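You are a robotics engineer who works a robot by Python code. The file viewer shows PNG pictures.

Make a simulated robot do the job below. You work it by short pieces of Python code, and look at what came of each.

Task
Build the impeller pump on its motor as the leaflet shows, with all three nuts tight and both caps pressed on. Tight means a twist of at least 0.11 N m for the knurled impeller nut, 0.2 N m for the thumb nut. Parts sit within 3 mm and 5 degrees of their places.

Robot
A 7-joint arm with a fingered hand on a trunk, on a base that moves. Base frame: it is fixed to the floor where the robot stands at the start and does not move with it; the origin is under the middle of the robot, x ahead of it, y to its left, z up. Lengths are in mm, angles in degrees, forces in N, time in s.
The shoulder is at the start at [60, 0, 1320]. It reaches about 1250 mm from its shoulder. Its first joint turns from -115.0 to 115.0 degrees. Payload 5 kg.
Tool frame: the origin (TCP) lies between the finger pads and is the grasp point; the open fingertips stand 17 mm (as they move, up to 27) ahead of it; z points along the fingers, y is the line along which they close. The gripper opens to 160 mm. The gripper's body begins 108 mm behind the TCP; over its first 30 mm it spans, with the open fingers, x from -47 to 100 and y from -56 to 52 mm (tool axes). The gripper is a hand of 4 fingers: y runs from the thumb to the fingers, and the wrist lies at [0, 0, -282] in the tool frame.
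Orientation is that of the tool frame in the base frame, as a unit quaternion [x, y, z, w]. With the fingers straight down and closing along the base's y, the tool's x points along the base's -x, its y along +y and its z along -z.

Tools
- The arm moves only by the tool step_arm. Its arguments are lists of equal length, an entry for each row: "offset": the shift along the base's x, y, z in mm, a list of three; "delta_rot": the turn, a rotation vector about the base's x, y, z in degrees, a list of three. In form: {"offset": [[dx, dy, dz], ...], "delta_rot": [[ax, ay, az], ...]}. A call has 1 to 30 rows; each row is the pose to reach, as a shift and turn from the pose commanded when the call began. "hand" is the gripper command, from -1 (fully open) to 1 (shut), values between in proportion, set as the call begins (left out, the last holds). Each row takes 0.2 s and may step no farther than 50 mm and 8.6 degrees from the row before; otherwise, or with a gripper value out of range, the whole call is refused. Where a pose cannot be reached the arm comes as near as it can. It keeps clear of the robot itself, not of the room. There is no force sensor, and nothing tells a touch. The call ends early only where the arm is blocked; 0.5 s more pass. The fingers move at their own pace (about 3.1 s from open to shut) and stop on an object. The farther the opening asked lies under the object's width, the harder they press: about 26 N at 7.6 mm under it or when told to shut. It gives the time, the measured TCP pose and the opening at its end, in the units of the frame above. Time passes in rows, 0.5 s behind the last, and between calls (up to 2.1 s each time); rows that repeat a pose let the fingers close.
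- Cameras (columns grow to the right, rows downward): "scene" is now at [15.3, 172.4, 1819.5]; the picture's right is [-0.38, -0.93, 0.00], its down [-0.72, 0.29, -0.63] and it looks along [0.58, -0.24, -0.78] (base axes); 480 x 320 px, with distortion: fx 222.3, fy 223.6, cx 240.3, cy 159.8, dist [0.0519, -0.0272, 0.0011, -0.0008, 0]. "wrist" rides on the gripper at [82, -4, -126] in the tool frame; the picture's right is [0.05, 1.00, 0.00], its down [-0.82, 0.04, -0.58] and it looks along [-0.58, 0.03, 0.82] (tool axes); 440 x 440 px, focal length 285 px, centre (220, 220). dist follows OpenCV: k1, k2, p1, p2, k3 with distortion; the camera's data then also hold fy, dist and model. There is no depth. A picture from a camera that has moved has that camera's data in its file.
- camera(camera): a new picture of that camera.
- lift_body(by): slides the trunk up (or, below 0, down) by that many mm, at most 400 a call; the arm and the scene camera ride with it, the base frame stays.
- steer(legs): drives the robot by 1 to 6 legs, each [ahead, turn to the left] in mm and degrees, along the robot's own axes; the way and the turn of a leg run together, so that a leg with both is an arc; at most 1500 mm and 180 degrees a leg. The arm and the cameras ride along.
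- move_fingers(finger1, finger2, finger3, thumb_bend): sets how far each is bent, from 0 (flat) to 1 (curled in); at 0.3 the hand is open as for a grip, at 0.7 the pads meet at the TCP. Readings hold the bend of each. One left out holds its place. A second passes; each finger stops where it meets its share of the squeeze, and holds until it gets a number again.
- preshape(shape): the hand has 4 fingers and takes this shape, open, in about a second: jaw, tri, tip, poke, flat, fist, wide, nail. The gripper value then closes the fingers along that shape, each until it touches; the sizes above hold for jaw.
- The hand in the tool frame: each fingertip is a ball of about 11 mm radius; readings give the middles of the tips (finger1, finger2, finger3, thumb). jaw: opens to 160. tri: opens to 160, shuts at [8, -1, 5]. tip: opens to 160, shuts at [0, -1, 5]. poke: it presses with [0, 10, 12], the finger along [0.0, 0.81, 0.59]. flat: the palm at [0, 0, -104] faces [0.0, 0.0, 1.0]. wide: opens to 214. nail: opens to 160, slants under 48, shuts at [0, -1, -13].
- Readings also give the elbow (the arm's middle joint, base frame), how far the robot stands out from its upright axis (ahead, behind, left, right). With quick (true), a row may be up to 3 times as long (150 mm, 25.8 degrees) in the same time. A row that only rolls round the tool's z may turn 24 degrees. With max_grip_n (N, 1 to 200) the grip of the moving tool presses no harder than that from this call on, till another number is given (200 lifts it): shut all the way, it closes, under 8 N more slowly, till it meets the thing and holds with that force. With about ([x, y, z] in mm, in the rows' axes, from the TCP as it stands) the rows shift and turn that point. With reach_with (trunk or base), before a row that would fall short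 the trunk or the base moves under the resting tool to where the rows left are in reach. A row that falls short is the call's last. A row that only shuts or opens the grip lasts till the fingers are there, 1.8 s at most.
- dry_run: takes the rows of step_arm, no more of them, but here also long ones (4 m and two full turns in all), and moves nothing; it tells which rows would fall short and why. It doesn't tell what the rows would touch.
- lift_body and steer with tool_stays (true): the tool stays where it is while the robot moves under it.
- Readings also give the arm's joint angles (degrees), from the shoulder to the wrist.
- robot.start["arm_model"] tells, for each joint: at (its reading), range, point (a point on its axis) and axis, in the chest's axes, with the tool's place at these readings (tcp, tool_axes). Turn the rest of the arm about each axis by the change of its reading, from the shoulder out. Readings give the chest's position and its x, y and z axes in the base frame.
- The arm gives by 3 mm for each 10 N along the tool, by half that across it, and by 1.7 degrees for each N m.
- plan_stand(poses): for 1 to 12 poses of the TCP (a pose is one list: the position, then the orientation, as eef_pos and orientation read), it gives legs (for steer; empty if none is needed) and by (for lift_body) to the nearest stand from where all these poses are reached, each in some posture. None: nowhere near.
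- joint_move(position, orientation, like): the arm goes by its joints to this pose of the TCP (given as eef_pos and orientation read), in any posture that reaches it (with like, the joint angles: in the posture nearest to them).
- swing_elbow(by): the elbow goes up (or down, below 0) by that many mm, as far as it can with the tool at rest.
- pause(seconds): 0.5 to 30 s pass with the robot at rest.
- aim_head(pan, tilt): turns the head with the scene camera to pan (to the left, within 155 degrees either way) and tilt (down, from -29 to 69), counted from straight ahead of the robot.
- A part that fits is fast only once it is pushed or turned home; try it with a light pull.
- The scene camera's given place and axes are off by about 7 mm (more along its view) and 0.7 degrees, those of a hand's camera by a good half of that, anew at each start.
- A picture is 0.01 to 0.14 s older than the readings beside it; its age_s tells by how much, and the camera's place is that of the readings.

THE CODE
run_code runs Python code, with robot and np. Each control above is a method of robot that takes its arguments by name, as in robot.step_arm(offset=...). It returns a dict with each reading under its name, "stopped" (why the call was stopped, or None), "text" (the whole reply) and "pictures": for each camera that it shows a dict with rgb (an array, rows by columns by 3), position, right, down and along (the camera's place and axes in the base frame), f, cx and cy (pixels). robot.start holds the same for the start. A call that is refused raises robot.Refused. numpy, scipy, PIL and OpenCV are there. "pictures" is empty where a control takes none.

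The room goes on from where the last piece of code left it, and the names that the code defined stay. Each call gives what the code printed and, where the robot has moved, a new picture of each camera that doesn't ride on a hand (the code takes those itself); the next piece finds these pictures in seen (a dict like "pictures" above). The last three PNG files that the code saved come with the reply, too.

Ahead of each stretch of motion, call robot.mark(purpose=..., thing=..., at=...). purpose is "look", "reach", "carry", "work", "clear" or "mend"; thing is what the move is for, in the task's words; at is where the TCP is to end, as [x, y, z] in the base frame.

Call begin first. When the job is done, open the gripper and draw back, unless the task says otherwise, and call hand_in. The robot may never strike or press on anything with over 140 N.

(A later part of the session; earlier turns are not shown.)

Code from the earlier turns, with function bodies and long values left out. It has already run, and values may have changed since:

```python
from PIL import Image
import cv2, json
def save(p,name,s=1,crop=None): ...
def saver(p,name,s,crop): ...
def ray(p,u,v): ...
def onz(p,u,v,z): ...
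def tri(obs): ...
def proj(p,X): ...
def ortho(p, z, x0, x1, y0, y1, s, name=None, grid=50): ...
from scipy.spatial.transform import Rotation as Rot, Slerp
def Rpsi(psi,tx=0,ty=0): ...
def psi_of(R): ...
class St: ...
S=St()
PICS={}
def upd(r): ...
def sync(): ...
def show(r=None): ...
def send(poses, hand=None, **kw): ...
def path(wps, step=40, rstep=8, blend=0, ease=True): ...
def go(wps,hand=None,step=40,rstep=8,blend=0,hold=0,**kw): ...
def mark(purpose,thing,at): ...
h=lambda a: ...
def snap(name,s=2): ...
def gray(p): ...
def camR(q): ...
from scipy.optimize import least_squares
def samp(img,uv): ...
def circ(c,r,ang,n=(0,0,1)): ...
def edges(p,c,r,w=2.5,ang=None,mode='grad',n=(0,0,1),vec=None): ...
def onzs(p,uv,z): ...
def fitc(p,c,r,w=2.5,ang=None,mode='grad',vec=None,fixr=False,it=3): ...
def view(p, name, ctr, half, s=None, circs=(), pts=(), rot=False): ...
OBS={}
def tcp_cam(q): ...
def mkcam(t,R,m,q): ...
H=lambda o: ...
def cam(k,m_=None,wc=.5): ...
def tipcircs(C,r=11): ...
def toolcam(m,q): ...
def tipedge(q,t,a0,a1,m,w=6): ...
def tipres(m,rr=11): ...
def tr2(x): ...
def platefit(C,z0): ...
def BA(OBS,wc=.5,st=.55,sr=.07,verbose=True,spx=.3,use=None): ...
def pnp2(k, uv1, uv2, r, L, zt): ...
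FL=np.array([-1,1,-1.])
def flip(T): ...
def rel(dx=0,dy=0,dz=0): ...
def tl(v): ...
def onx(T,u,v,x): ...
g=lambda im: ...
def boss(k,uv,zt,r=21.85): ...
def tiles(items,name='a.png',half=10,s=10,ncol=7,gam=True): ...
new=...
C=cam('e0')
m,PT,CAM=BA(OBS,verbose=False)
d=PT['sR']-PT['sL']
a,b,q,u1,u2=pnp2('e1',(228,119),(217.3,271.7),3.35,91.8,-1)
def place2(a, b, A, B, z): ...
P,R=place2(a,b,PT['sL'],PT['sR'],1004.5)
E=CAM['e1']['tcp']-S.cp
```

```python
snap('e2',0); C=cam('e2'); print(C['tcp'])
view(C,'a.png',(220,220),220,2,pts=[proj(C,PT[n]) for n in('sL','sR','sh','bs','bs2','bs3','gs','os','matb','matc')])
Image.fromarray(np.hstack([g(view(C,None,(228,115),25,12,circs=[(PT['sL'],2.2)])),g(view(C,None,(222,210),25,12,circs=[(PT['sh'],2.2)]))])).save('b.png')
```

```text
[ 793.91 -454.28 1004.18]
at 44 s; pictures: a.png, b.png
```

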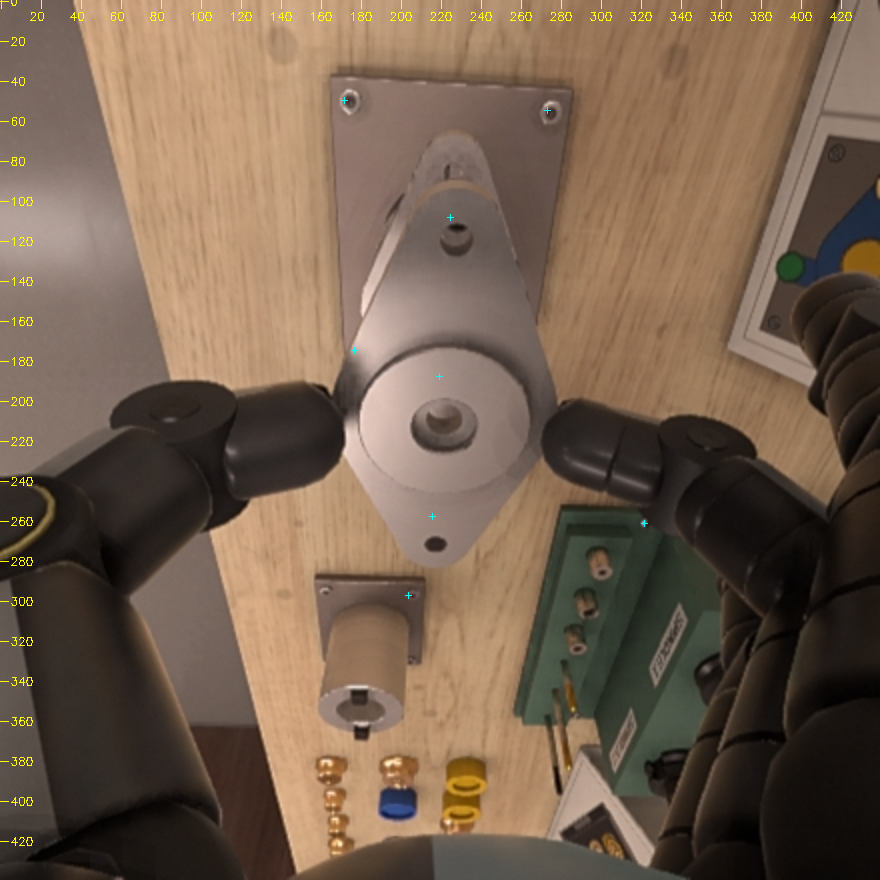

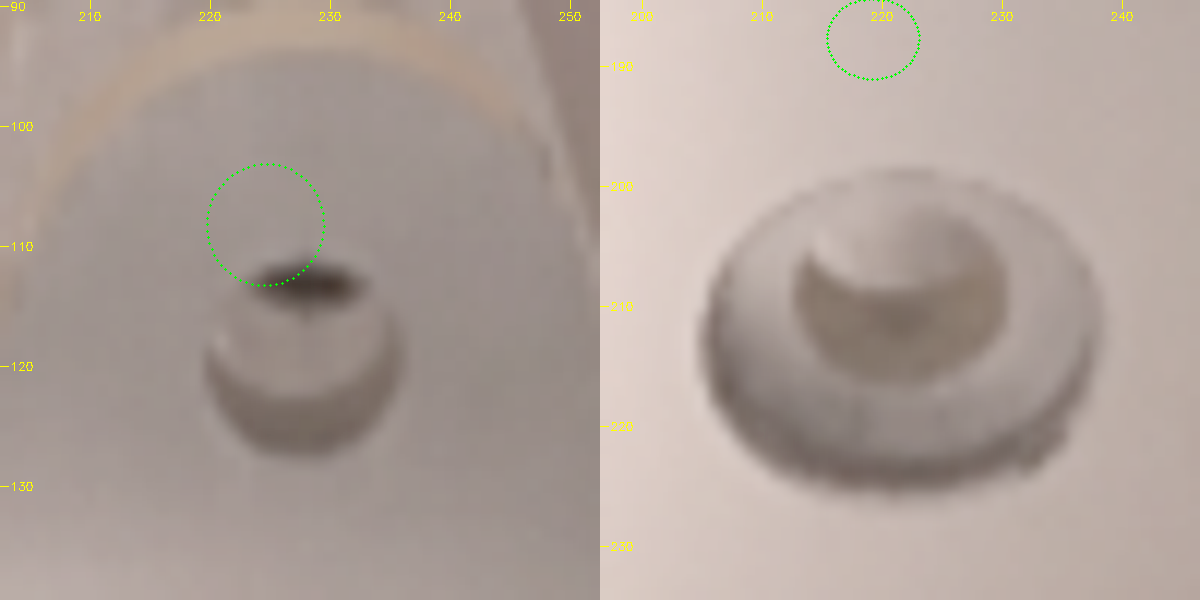

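```python
def refine(n,k,uv,r,z=None,**kw):
    C=cam(k); c,r,e,_=fitc(C,onz(C,*uv,PT[n][2] if z is None else z),r,**kw); return proj(C,c)[0],r,e
it=[('bs','e2',(274.5,55.5)),('bs2','e2',(174.3,50)),('gs','e2',(322.5,261)),('os','e2',(205.5,297.5))]
tiles(it,half=9,s=16,ncol=4)
print(refine('bs','e2',(274.5,55.5),2.3,w=1.5),refine('bs2','e2',(174.3,50),2.3,w=1.5))
```

```text
(array([275.01,  56.33]), np.float64(2.2429793334676384), 0.06027284855611025) (array([174.23,  49.88]), np.float64(2.737421150511887), 0.15121031188479922)
at 44 s; pictures: a.png
```

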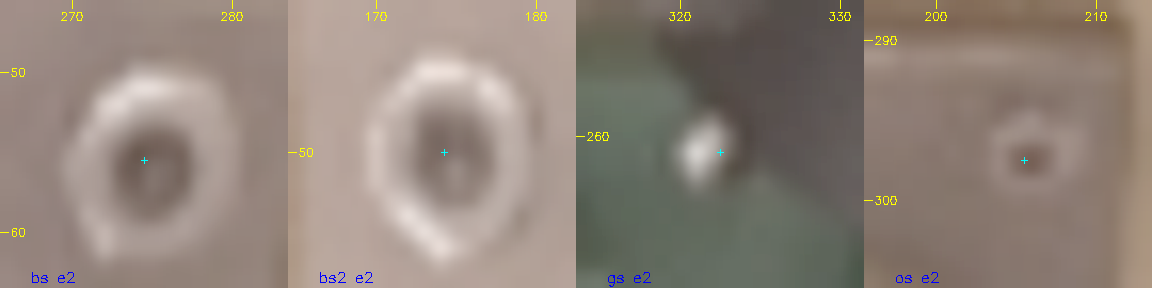

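```python
OBS['bs']['e2']=np.array([275.0,56.3]);OBS['bs2']['e2']=np.array([174.6,50.4]);OBS['os']['e2']=np.array([205.8,297.4]);OBS['sL']['e2']=np.array([228.2,110.4])
m,PT,CAM=BA(OBS,verbose=False,st=.8,sr=.09)
C=CAM['e2']; print(C['tcp'],S.cp,psi_of(C['R']),C['R'].as_matrix()[:,2],[ (n,proj(C,PT[n])[0]-OBS[n]['e2']) for n in('bs','bs2','os','sL')])
L=np.linalg.norm(PT['sL']-PT['sR']); print(L,PT['sL'],PT['sR'],PT['sh'])
def intool(C,X): return C['R'].inv().apply(np.array(X)-C['tcp'])
a,b,q,u1,u2=pnp2('e2',(228,119),(217.3,271.7),3.35,91.8,-1)
print(a,b,intool(C,PT['sL']),intool(C,PT['sR']),intool(C,PT['sh']))
```

```text
cost 71.3 mount [-0.73 -0.99  1.4  -0.11 -0.02  0.02 -0.01] sd [0.61 0.63 1.42 0.08 0.1  0.11 0.43]
[ 792.84 -454.05 1004.46] [ 791.41 -453.79 1004.18] -74.10126794256328 [-0. -0. -1.] [('bs', array([ 0.1 , -0.09])), ('bs2', array([-0.16,  0.15])), ('os', array([-0.15,  0.04])), ('sL', array([ 0.02, -0.06]))]
91.33981933694682 [ 780.25 -409.4   994.39] [ 805.14 -497.28  995.28] [ 792.83 -453.78  985.19]
[45.34 -0.21 -0.97] [-46.46  -0.39  -0.97] [46.41  0.15  9.95] [-44.92   0.01   9.29] [ 0.31  0.11 19.27]
at 44 s; pictures: none, as the robot has not moved
```

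```python
q=tl([1.2,.35,0])
go([(q+[0,0,-1],S.cR),(q+[0,0,-9],S.cR)],step=2.5)
snap('e3',0); C=cam('e3'); print(C['tcp']); print(pnp2('e3',(228,119),(217.3,271.7),3.35,91.8,-1)[:2],boss('e3',(221.5,210),-6))
view(C,'a.png',(222,190),110,5)
```

```text
t 45.4 pos [793.5, -453.6, 995.9] psi -74.2 z-axis [ 0. -0. -1.] err [ 2.1 -1.1  0.7] open 50.0 nail stop None
   tips [[30.2, 94.1, 5.6], [0.0, 35.0, -9.9], [-30.5, 94.4, 5.0], [0.3, -37.6, -11.8]] bend [0.27, 0.62, 0.27, 0.46] j [29.3, 53.5, -10.3, 84.2, 11.9, 43.2, -60.1]
[ 793.3  -453.18  995.89]
(array([43.64, -0.11,  2.66]), array([-48.16,  -0.46,   2.66])) (array([-1.77, -0.28, -2.71]), 0.06)
at 45 s; pictures: scene, a.png
```

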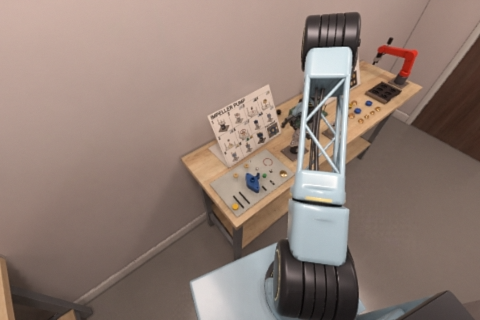

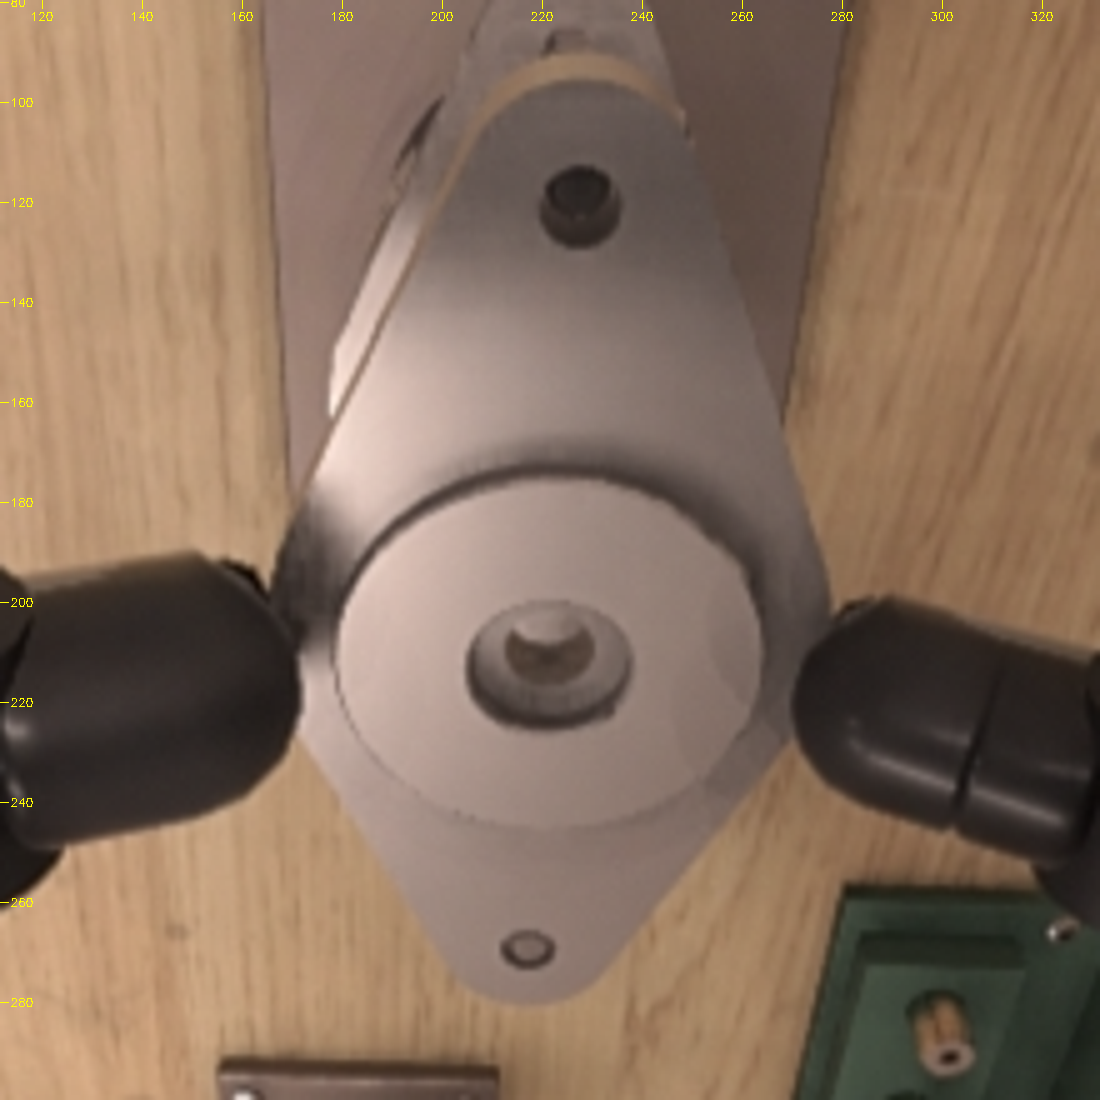

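```python
def two(k,u1,u2,L):
    T=toolcam(m,PICS[k]); o=T['position']; a=onz(T,*u1,0); b=onz(T,*u2,0); s=L/np.linalg.norm(a-b); return o+(a-o)*s,o+(b-o)*s
print(two('e3',(227.7,117.6),(217.3,269),91.6))
go([(rel(dz=-6),S.cR)],step=2)
snap('e4',0); C=cam('e4'); print(C['tcp']); print(pnp2('e4',(228,120),(217.3,270),3.35,91.8,-1)[:2],boss('e4',(221.5,210),-5))
view(C,'a.png',(222,190),110,5)
```

```text
(array([45.71, -0.26,  0.82]), array([-45.89,  -0.45,   0.82]))
t 46.3 pos [793.3, -452.6, 989.2] psi -74.2 z-axis [ 0. -0. -1.] err [ 1.9 -0.1  0. ] open 50.0 nail stop None
   tips [[30.2, 94.1, 5.6], [0.0, 35.0, -9.9], [-30.5, 94.4, 5.0], [0.3, -37.6, -11.8]] bend [0.27, 0.62, 0.27, 0.46] j [29.3, 54.0, -10.2, 84.0, 12.0, 42.9, -60.1]
[ 793.66 -451.66  988.72]
(array([43.26, -0.33,  3.5 ]), array([-48.54,   0.09,   3.5 ])) (array([-1.83, -0.29, -2.64]), 0.11)
at 46 s; pictures: scene, a.png
```

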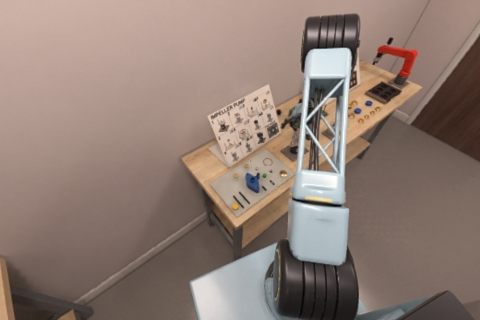

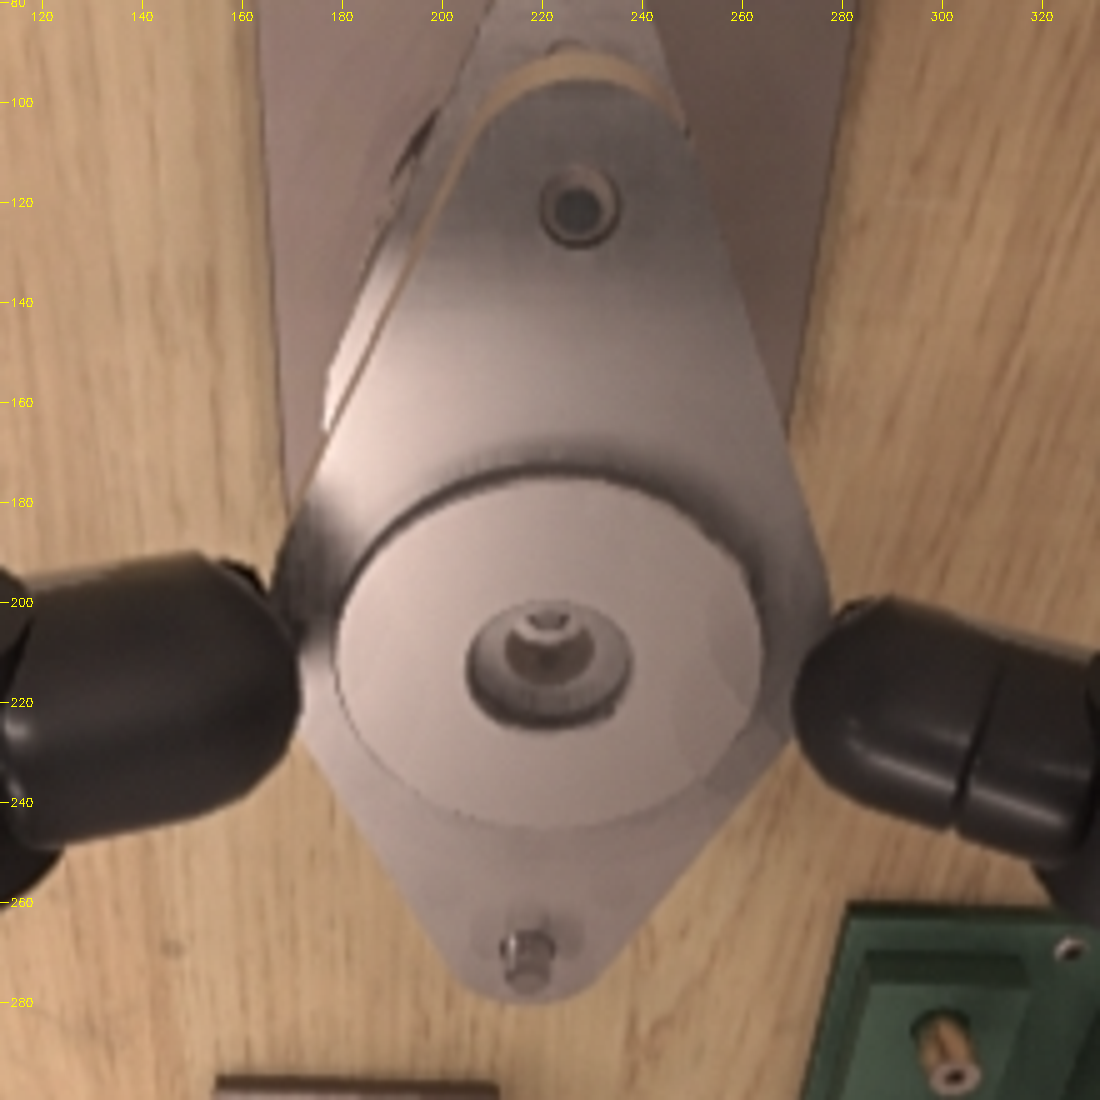

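```python
def zon(C,uv,xy):
    o,d=ray(C,*uv); t=((np.array(xy[:2])-o[:2])@d[:2])/(d[:2]@d[:2]); return o+t*d
print(zon(CAM['e0'],(174.4,250.8),PT['sL']),zon(CAM['e0'],(159.3,281),PT['sh']),zon(CAM['e0'],(155.7,296.5),PT['sh']),zon(CAM['e1'],(279.5,142),PT['sL']))
print(two('e4',(227.2,121.3),(217.2,275.5),91.6))
R2=S.cR*Rot.from_rotvec(np.radians([0,-3,0]))
go([(rel(dz=-12),R2),(rel(dz=-34),R2)],step=4)
snap('e5',0); C=cam('e5'); print(C['tcp']); print(pnp2('e5',(228,120),(217.3,270),3.35,91.8,-1)[:2],boss('e5',(221.5,210),-5))
view(C,'a.png',(222,190),130,4)
```

```text
[ 779.61 -409.74  941.61] [ 792.44 -453.97  940.2 ] [ 792.43 -453.97  959.95] [ 781.14 -408.35  937.57]
(array([45.72, -0.59, -4.62]), array([-45.88,  -0.48,  -4.62]))
t 48.6 pos [793.1, -452.6, 956.9] psi -74.1 z-axis [ 0.01 -0.05 -1.  ] err [ 1.7 -0.1  1.7] open 50.3 nail stop None
   tips [[30.2, 94.1, 5.6], [-0.1, 34.3, -9.6], [-30.5, 94.4, 5.0], [0.3, -37.6, -11.8]] bend [0.27, 0.62, 0.27, 0.46] j [28.3, 56.0, -10.7, 85.2, 11.5, 37.8, -59.1]
[ 793.15 -452.44  956.5 ]
(array([47.39, -0.21, -2.54]), array([-44.41,  -0.52,  -2.54])) (array([ 1.23, -0.53, -4.43]), 0.22)
at 49 s; pictures: scene, a.png
```

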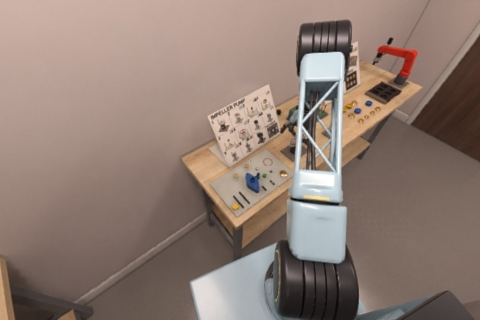

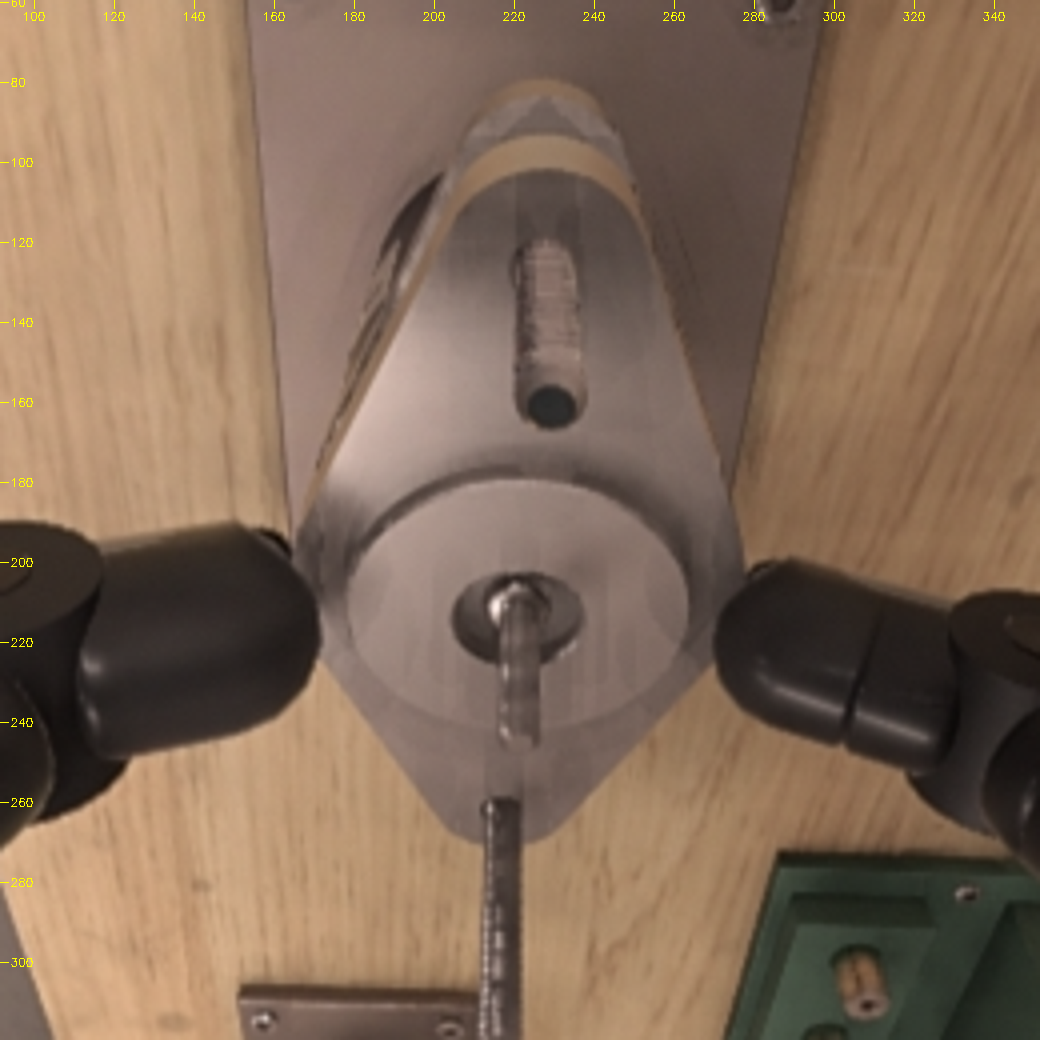

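```python
snap('e5',0)
def pnp(k,obs,st=1.0,sr=.12,X=None):
    # pose of view k from known points
    C0=cam(k); P=np.array([(PT[n] if X is None or n not in X else X[n]) for n in obs]); U=np.array(list(obs.values()),float)
    mk=lambda d:mkcam(C0['tcp']+d[:3],Rot.from_rotvec(np.radians(d[3:]))*C0['R'],m,PICS[k])
    o=least_squares(lambda d:np.r_[((proj(mk(d),P)-U)/.4).ravel(),d[:3]/st,d[3:]/sr],np.zeros(6),loss='soft_l1')
    C=mk(o.x); print('pnp',k,'tcp',C['tcp'],'d',o.x,'res',np.round(proj(C,P)-U,1).tolist()); CAM[k]=C; return C
C=pnp('e5',dict(sL=(229.4,161),sh=(221,244.3),gs=(332.8,283),os=(204,316.7)))
print(zon(C,(227.7,126.5),PT['sL']),zon(C,(217,262.5),PT['sR']),intool(C,zon(C,(227.7,126.5),PT['sL'])),intool(C,zon(C,(217,262.5),PT['sR'])))
view(C,'a.png',(220,220),220,2,pts=[proj(C,PT[n]) for n in('sL','sR','sh','bs','bs2','bs3','gs','os','matb','matc')])
```

```text
pnp e5 tcp [ 792.77 -452.04  958.82] d [-0.38  0.4   2.32 -0.1  -0.05  0.1 ] res [[-0.2, -0.2], [0.2, 0.2], [0.0, -0.0], [0.1, 0.2]]
[ 780.26 -409.4   963.22] [ 805.02 -497.32  953.81] [44.18 -0.32 -6.54] [-46.6   -0.65   7.27]
at 49 s; pictures: a.png
```

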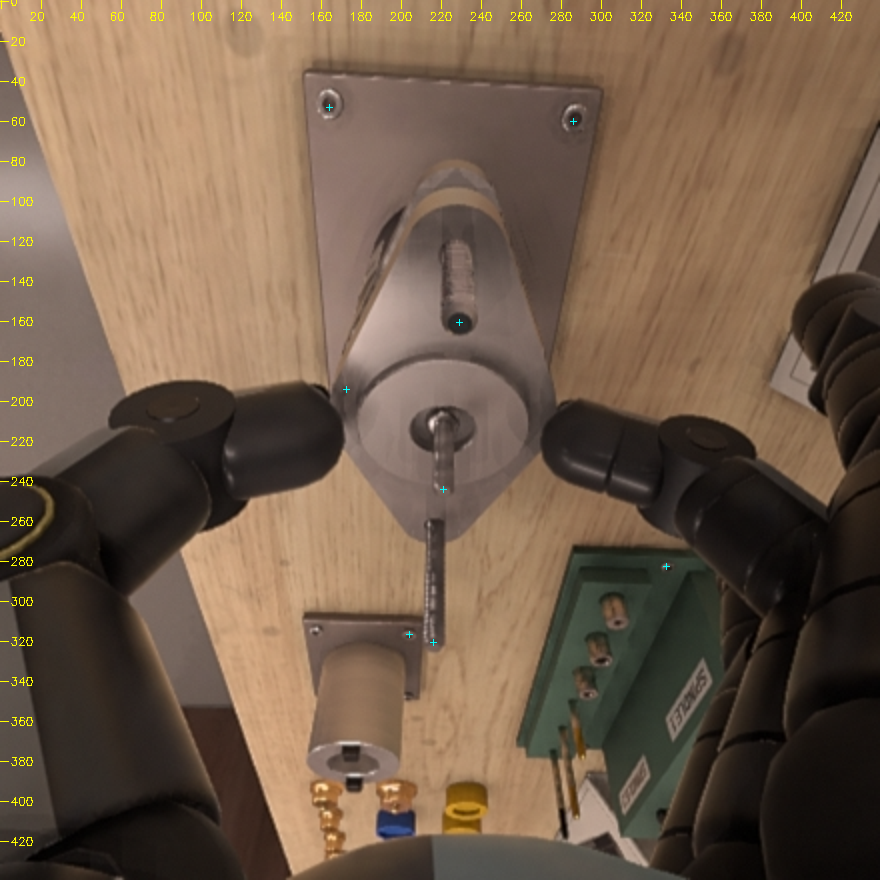

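```python
mark('mend','back plate',rel(dz=6))
go([(rel(dz=6.5),S.cR)],step=3.5); snap('e6',0)
view(cam('e6'),'a.png',(222,190),150,4); print(cam('e6')['tcp'])
```

```text
t 49.4 pos [792.5, -453.3, 962.8] psi -74.1 z-axis [ 0.01 -0.05 -1.  ] err [ 1.1 -0.8  1.1] open 50.3 nail stop None
   tips [[30.2, 94.1, 5.6], [-0.1, 34.3, -9.6], [-30.5, 94.4, 5.0], [0.3, -37.6, -11.8]] bend [0.27, 0.62, 0.27, 0.46] j [28.3, 55.5, -10.8, 85.4, 11.4, 38.1, -59.0]
[ 793.   -452.69  962.44]
at 49 s; pictures: scene, a.png
```

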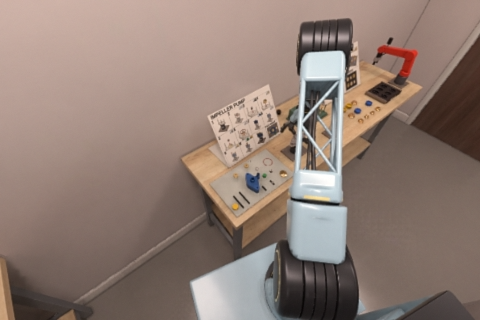

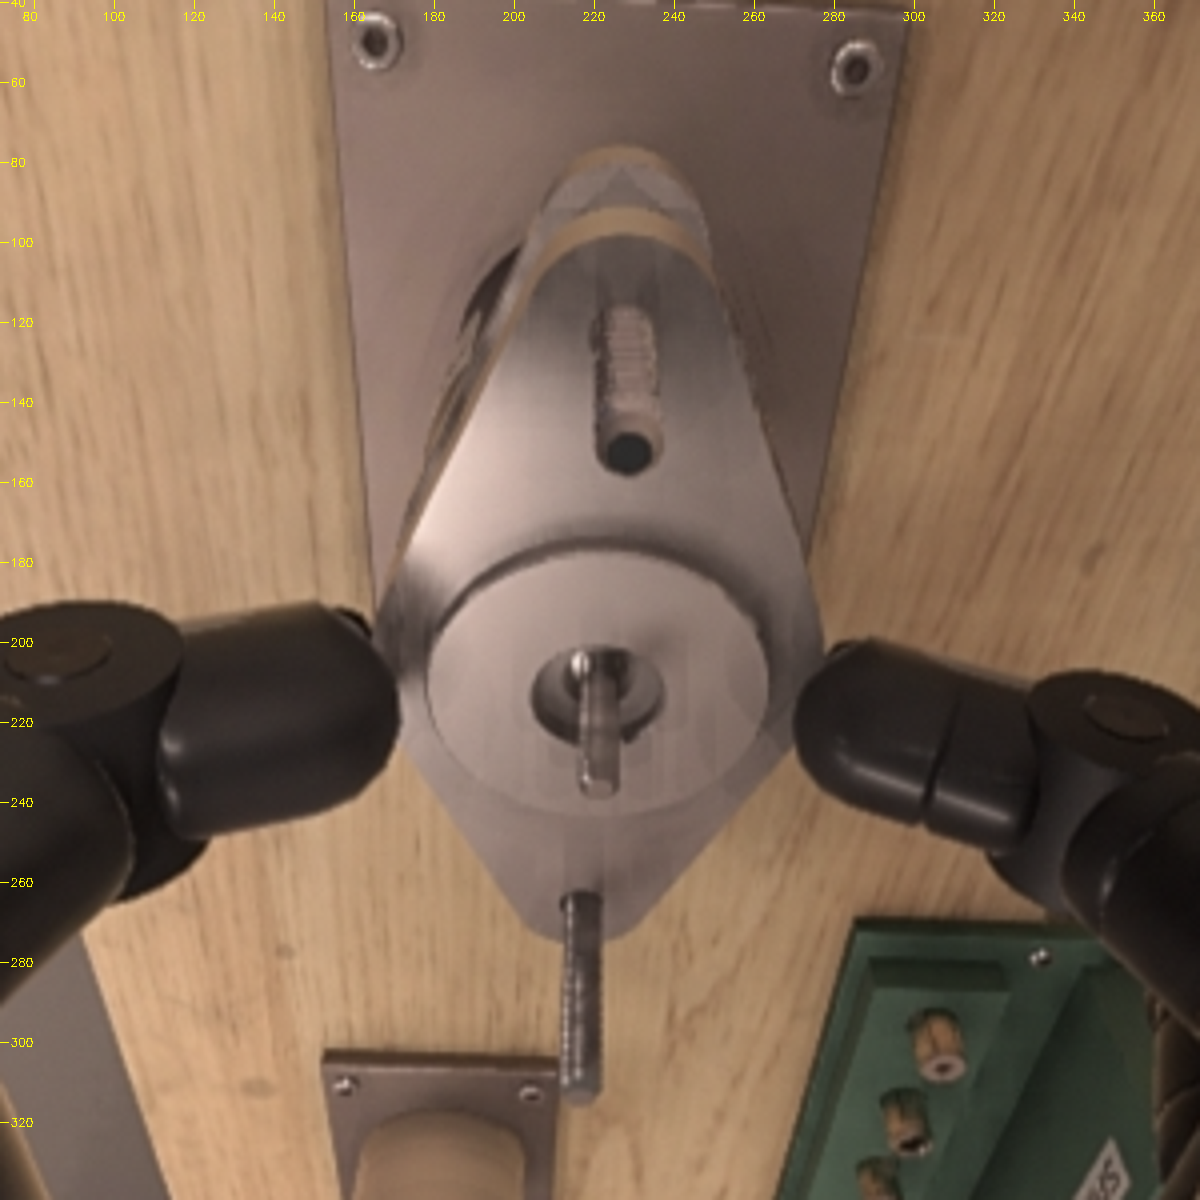

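```python
q=tl([0.3,.45,0]); R2=S.cR*Rot.from_rotvec(np.radians([0,-2,.25]))
mark('carry','back plate',[q[0],q[1],946])
go([(q+[0,0,-2],R2),([q[0],q[1],945.5],R2)],step=3.5); snap('e7',0)
view(cam('e7'),'a.png',(222,190),150,4); print(cam('e7')['tcp'])
```

```text
t 50.8 pos [793.7, -453.1, 947.7] psi -74.0 z-axis [ 0.02 -0.08 -1.  ] err [ 1.9 -1.   2.2] open 50.4 nail stop None
   tips [[30.2, 94.1, 5.6], [-0.1, 34.3, -9.6], [-30.5, 94.4, 5.0], [0.3, -37.6, -11.8]] bend [0.27, 0.62, 0.27, 0.46] j [27.4, 56.2, -11.2, 86.7, 11.1, 34.4, -58.3]
[ 793.96 -452.08  947.3 ]
at 51 s; pictures: scene, a.png
```

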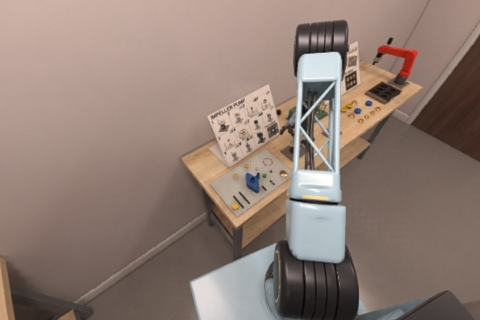

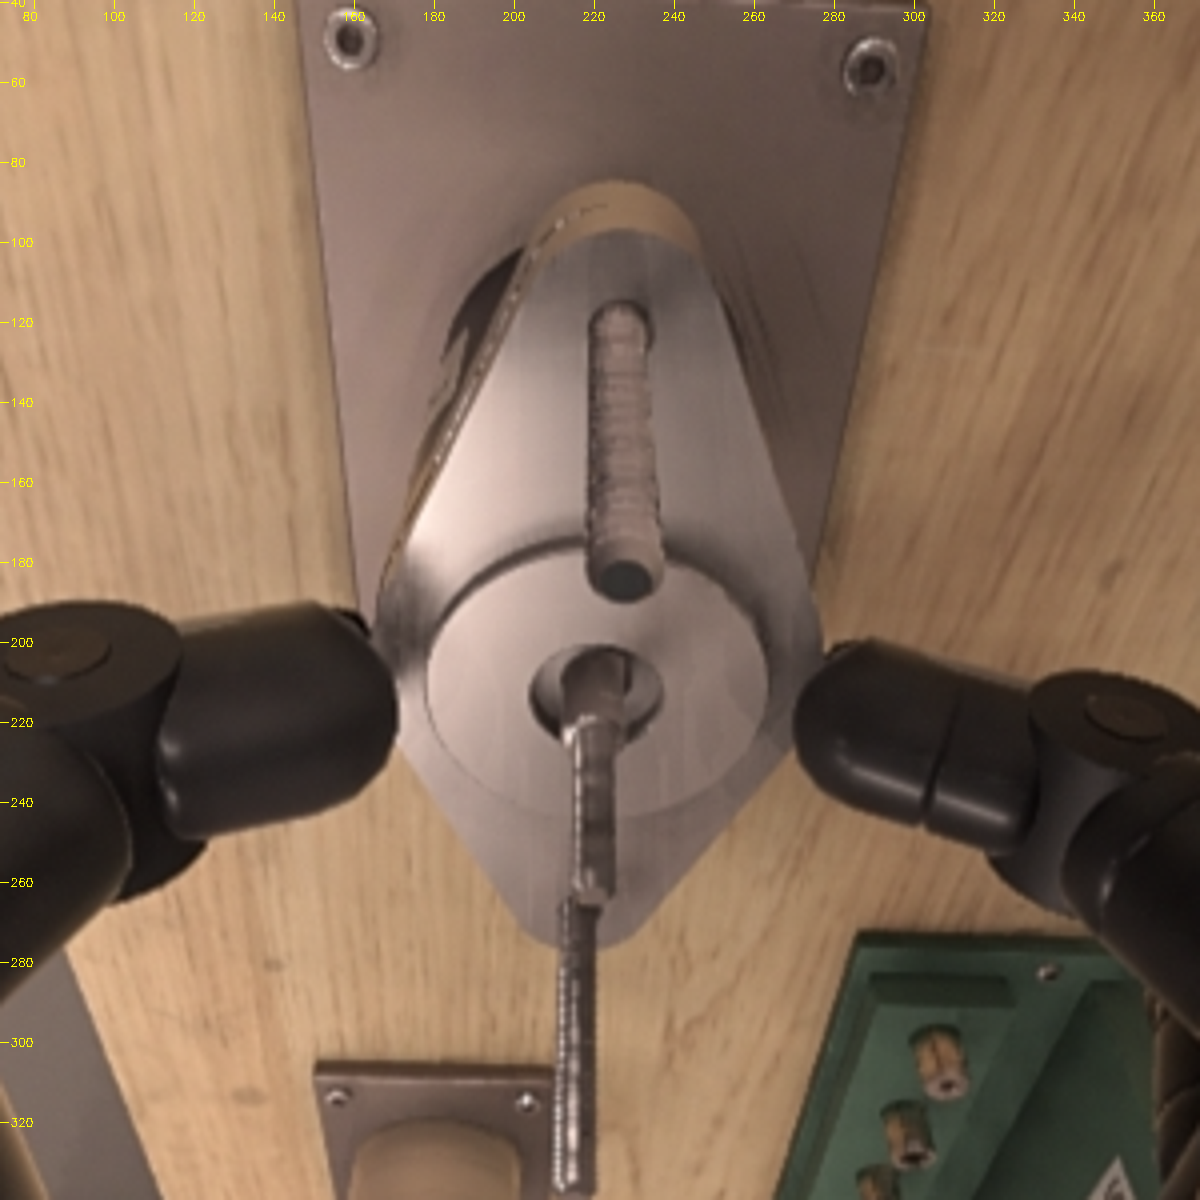

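```python
mark('clear','back plate',rel(dz=45))
send([(S.cp,S.cR)],hand=H(66)); 
go([(rel(dz=20),Rpsi(-74,0,-3)),((785,-425,1005),Rpsi(-74))],step=22,blend=10); snap('f0',2)
mark('reach','seal',[712,-259,895])
go([((750,-340,990),Rpsi(-74)),((712,-259,895),Rpsi(-74))],hand=H(28),step=35,blend=25)
```

```text
t 54.0 pos [785.7, -426.0, 1005.0] psi -74.0 z-axis [-0.  0. -1.] err [ 0.7 -1.   0. ] open 66.1 nail stop None
   tips [[30.4, 124.4, -15.3], [-0.5, 44.0, 2.1], [-30.3, 123.1, -12.6], [-1.1, -45.2, -0.2]] bend [0.01, 0.54, 0.02, 0.47] j [27.8, 51.0, -10.2, 88.1, 11.8, 42.0, -59.0]
t 56.0 pos [713.3, -260.8, 893.9] psi -74.0 z-axis [-0.  0. -1.] err [ 1.3 -1.8 -1.1] open 28.8 nail stop None
   tips [[30.4, 124.4, -15.3], [-0.3, 24.9, -11.7], [-30.0, 122.3, -12.5], [0.1, -27.6, -14.0]] bend [0.01, 0.68, 0.03, 0.53] j [20.3, 51.4, -6.5, 110.3, 15.4, 19.2, -54.8]
at 56 s; pictures: scene, w_f0.png
```

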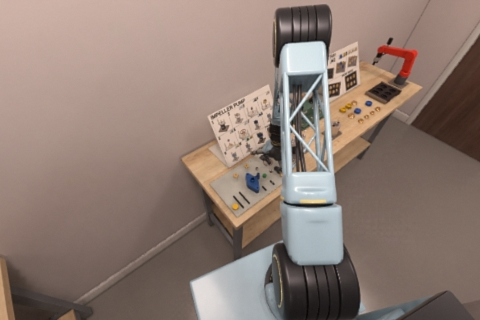

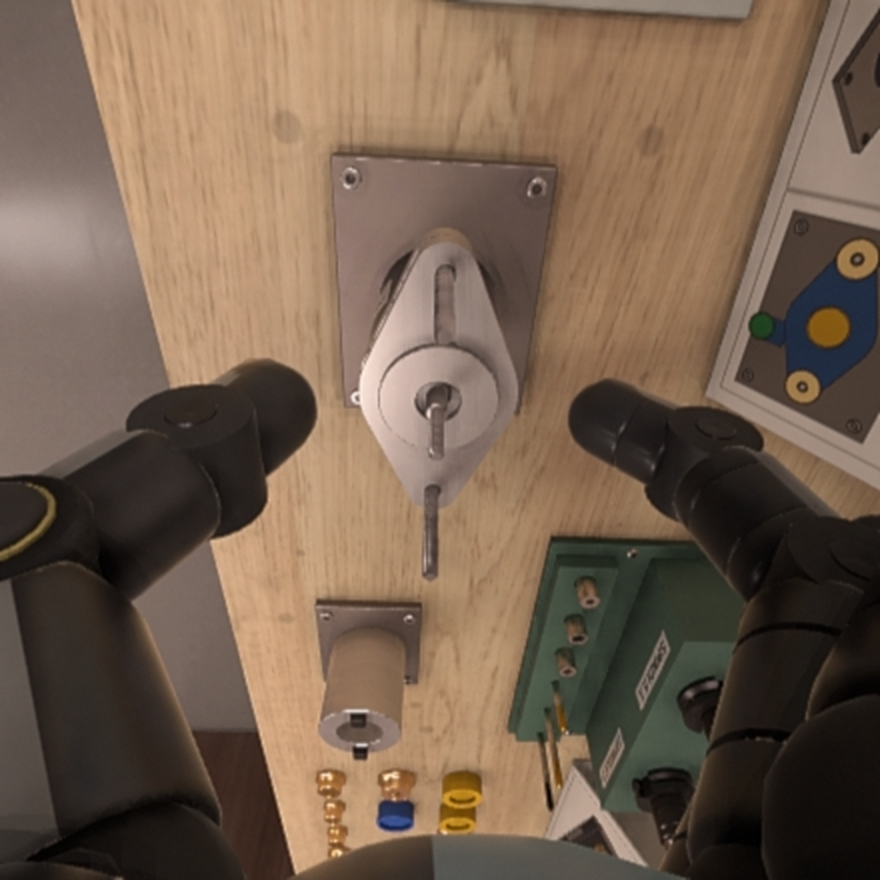

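```python
snap('f1',0); C=cam('f1'); view(C,'a.png',(220,220),220,2,circs=[(PT['seal'],7.8),(PT['oring'],24),(PT['imp'],4.7),(PT['green'],10.2)])
print(C['tcp'])
```

```text
[ 713.17 -259.95  894.21]
at 56 s; pictures: a.png
```

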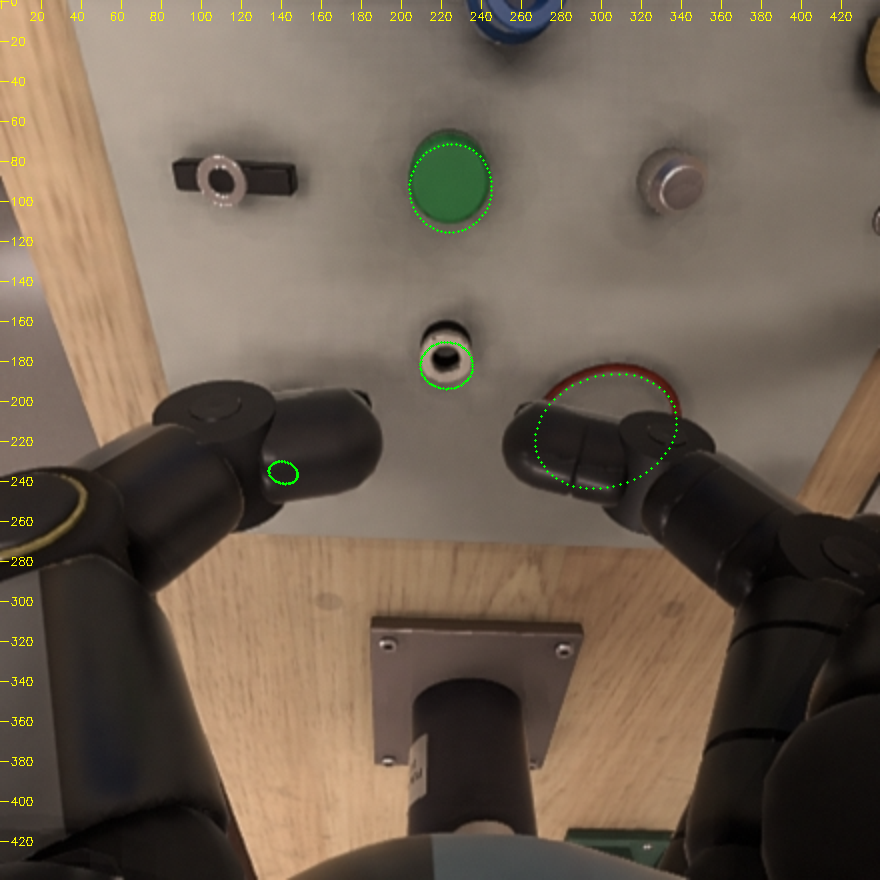

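```python
def addc(n,k,uv,r,z=None,**kw):
    u,r,e=refine(n,k,uv,r,z,**kw); OBS.setdefault(n,{})[k]=u; print(n,k,u,round(r,2),round(e,2))
addc('seal','f1',(222.5,179),7.8,ang=range(-10,230,5))
addc('green','f1',(224.7,89),10.2,ang=range(-10,230,5))
addc('inut','f1',(339,92),5.1)
addc('oring','f1',(303,210),24,mode='ridge',vec=(0,-1,-1),ang=range(50,160,3),fixr=True)
it=[('bs','f1',(281,325)),('bs2','f1',(193.5,322)),('bs3','f1',(193.5,380)),('bs','f0',(268,94)),('bs2','f0',(175,88.5)),('gs','f0',(315.7,276.5)),('os','f0',(204.7,309)),('sh','f0',(217.7,226.5)),('sR','f0',(214.7,287)),('sL','f0',(222,174)),('seal','f1',OBS['seal']['f1']),('matb','f0',(374.5,9.5))]
tiles(it,half=9,s=13,ncol=6)
C=cam('f1');view(C,'b.png',(222,178),25,16)
```

```text
seal f1 [222.49 178.67] 7.6 0.13
green f1 [224.34  87.75] 10.23 0.15
inut f1 [341.11  94.13] 4.71 0.09
oring f1 [301.99 213.59] 24 0.12
at 56 s; pictures: a.png, b.png
```

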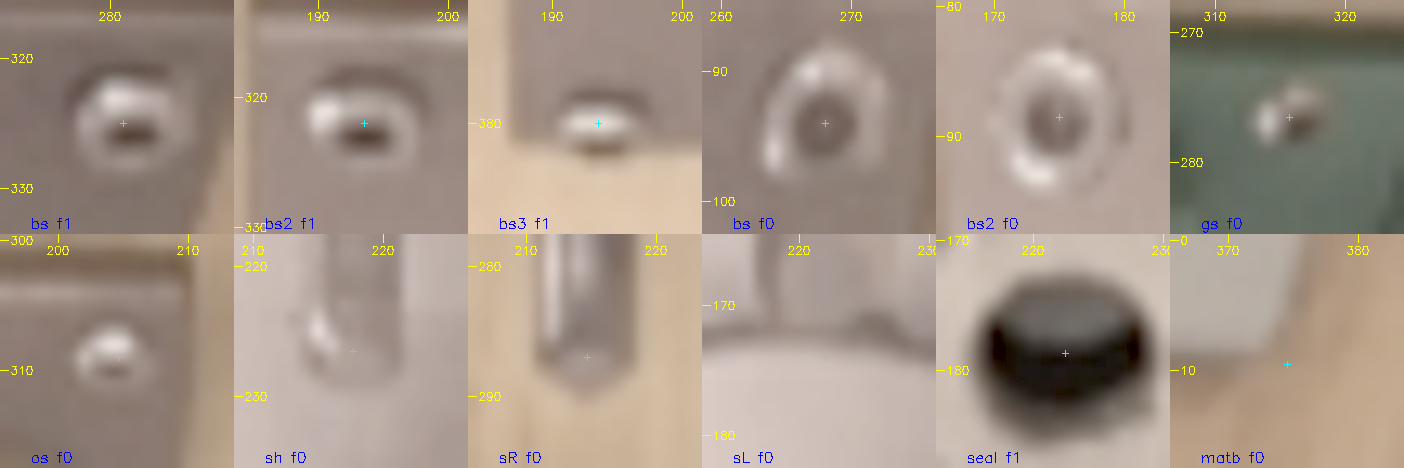

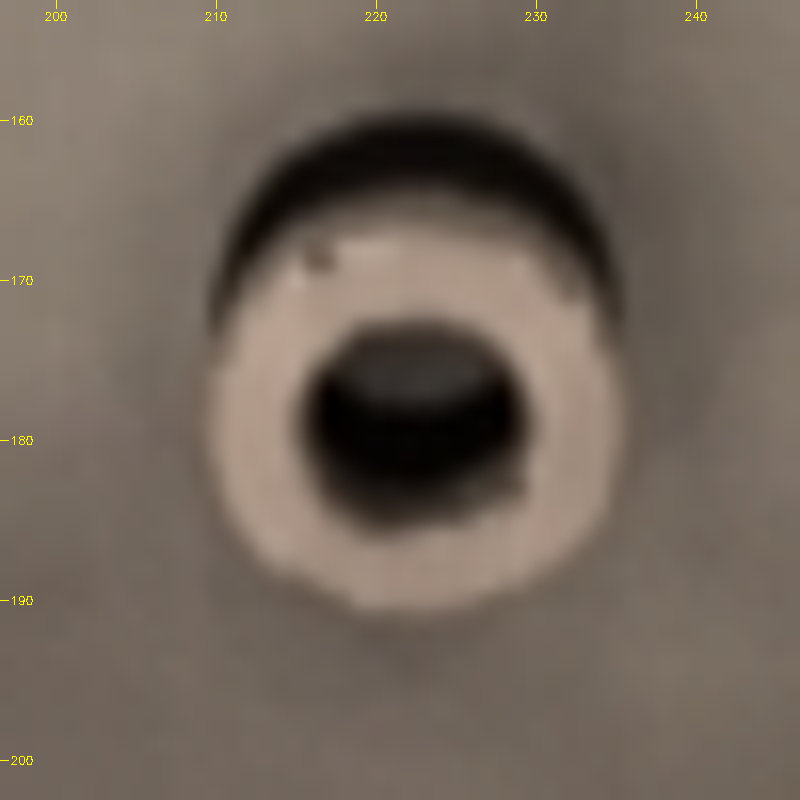

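```python
for n,k,uv in [('bs','f1',(281.5,325.3)),('bs2','f1',(193.5,322.4)),('bs3','f1',(193.6,381.3)),('bs','f0',(267.9,94)),('bs2','f0',(174.8,88.6)),('gs','f0',(316.2,276.9)),('os','f0',(204.4,309.5)),('sh','f0',(218.2,227.6)),('sR','f0',(214.6,287.8))]: OBS[n][k]=np.array(uv)
OBS['inut'].pop('f1'); OBS['oring'].pop('f1')
m,PT,CAM=BA(OBS,st=.9,sr=.1,verbose=False)
C=CAM['f1']; print(C['tcp'],S.cp,intool(C,PT['seal'])); print({k:PT[k] for k in('seal','sh','sL','sR','imp','oring','inut')})
def tooldelta(C,X,want):
    # base shift that brings world point X to tool place `want`
    return np.array(X)-(C['tcp']+C['R'].apply(want))
d=tooldelta(C,PT['seal'],[0,-.5,0]); q=S.cp+d; q[2]=S.cp[2]+(856.5+1.5-C['tcp'][2]); print(q)
mark('reach','seal',q)
go([(q+[0,0,12],S.cR),(q,S.cR)],step=10); snap('f2',0); view(cam('f2'),'a.png',(222,210),80,6)
```

```text
cost 83.6 mount [-1.12 -0.5   1.55 -0.12  0.01  0.01 -0.26] sd [0.58 0.58 1.43 0.08 0.1  0.11 0.43]
[ 713.8  -261.38  894.78] [ 712. -259.  895.] [ 2.67  0.77 27.  ]
{'seal': array([ 713.75, -258.6 ,  867.79]), 'sh': array([ 793.71, -453.62,  984.49]), 'sL': array([ 780.91, -409.08,  993.92]), 'sR': array([ 805.97, -497.22,  994.69]), 'imp': array([ 675.18, -310.87,  872.11]), 'oring': array([ 776.33, -271.09,  857.41]), 'inut': array([ 752.15, -194.24,  871.31])}
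[ 712.44 -256.08  858.22]
t 57.5 pos [714.5, -256.9, 859.9] psi -74.0 z-axis [-0.  0. -1.] err [ 2.1 -0.8  1.7] open 28.8 nail stop None
   tips [[30.4, 124.4, -15.3], [-0.3, 24.9, -11.7], [-30.0, 122.3, -12.5], [0.1, -27.6, -14.0]] bend [0.01, 0.68, 0.03, 0.53] j [20.8, 55.2, -5.4, 108.9, 15.5, 16.8, -54.7]
at 57 s; pictures: scene, a.png
```

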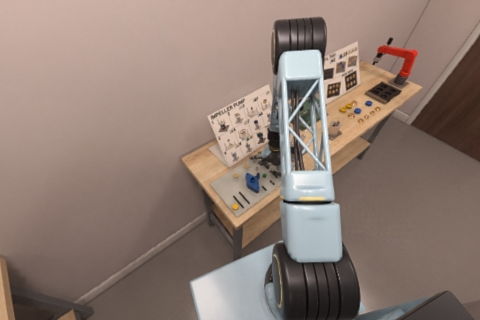

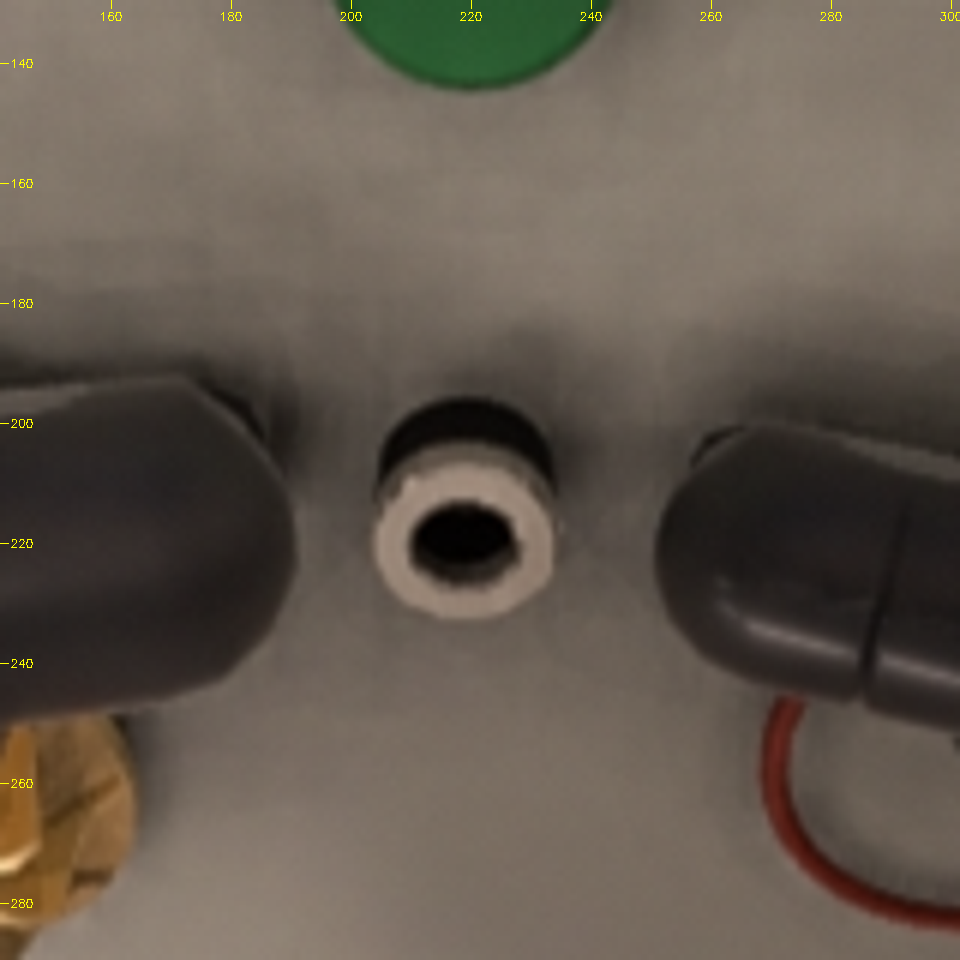

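```python
def tcirc(k,uv,zt,r,fixz=False,**kw):
    # level circle in tool frame; depth from its known radius unless fixz. angles: 90 = far side? (flip frame)
    T=flip(toolcam(m,PICS[k])); c=onz(T,*uv,-zt)
    for i in range(3):
        c,rr,e,_=fitc(T,c,r,w=2.5 if i==0 else 1.5,**kw); o=T['position']
        if not fixz: c=o+(c-o)*r/rr
    return c*FL,round(rr,2),round(e,2),proj(T,c)[0]
FAR=range(-110,111,4)
print(tcirc('f1',(222.5,178.7),27,7.65,True,ang=FAR),tcirc('f2',(219,219.5),-8.5,7.65,True,ang=FAR))
c=tcirc('f2',(219,219.5),-8.5,7.65,True,ang=FAR)[0]
q=tl([c[0],c[1]+.5,2.0]); send([(q,S.cR)]*2); 
send([(q,S.cR)],hand=H(8),max_grip_n=8); show(); snap('f3',0)
mark('carry','seal',rel(dz=14))
go([(rel(dz=14),S.cR)],step=6); snap('f4',0)
Image.fromarray(np.hstack([view(cam(k),None,(222,215),55,6) for k in('f3','f4')])).save('a.png')
```

```text
(array([ 1.97,  0.79, 27.  ]), np.float64(7.58), 0.07, array([222.49, 179.52])) (array([-2.95, -1.04, -8.5 ]), np.float64(7.5), 0.06, array([218.91, 220.93]))
t 59.8 pos [714.5, -260.7, 858.2] psi -74.0 z-axis [ 0. -0. -1.] err [ 1.8 -1.6  2. ] open 10.5 nail stop None
   tips [[30.4, 114.4, -7.5], [-0.5, 14.2, -13.6], [-30.1, 115.0, -6.0], [0.0, -18.3, -14.1]] bend [0.1, 0.73, 0.09, 0.57] j [21.4, 55.3, -5.1, 108.8, 15.4, 16.4, -55.1]
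t 61.1 pos [713.6, -259.9, 870.9] psi -73.9 z-axis [-0.  0. -1.] err [ 0.9 -0.8  0.7] open 8.9 nail stop None
   tips [[29.9, 101.1, 1.8], [-0.4, 14.0, -11.8], [-29.7, 101.5, 0.3], [0.0, -18.3, -14.1]] bend [0.22, 0.73, 0.22, 0.58] j [21.0, 54.0, -5.6, 109.2, 15.1, 17.6, -54.7]
at 61 s; pictures: scene, a.png
```

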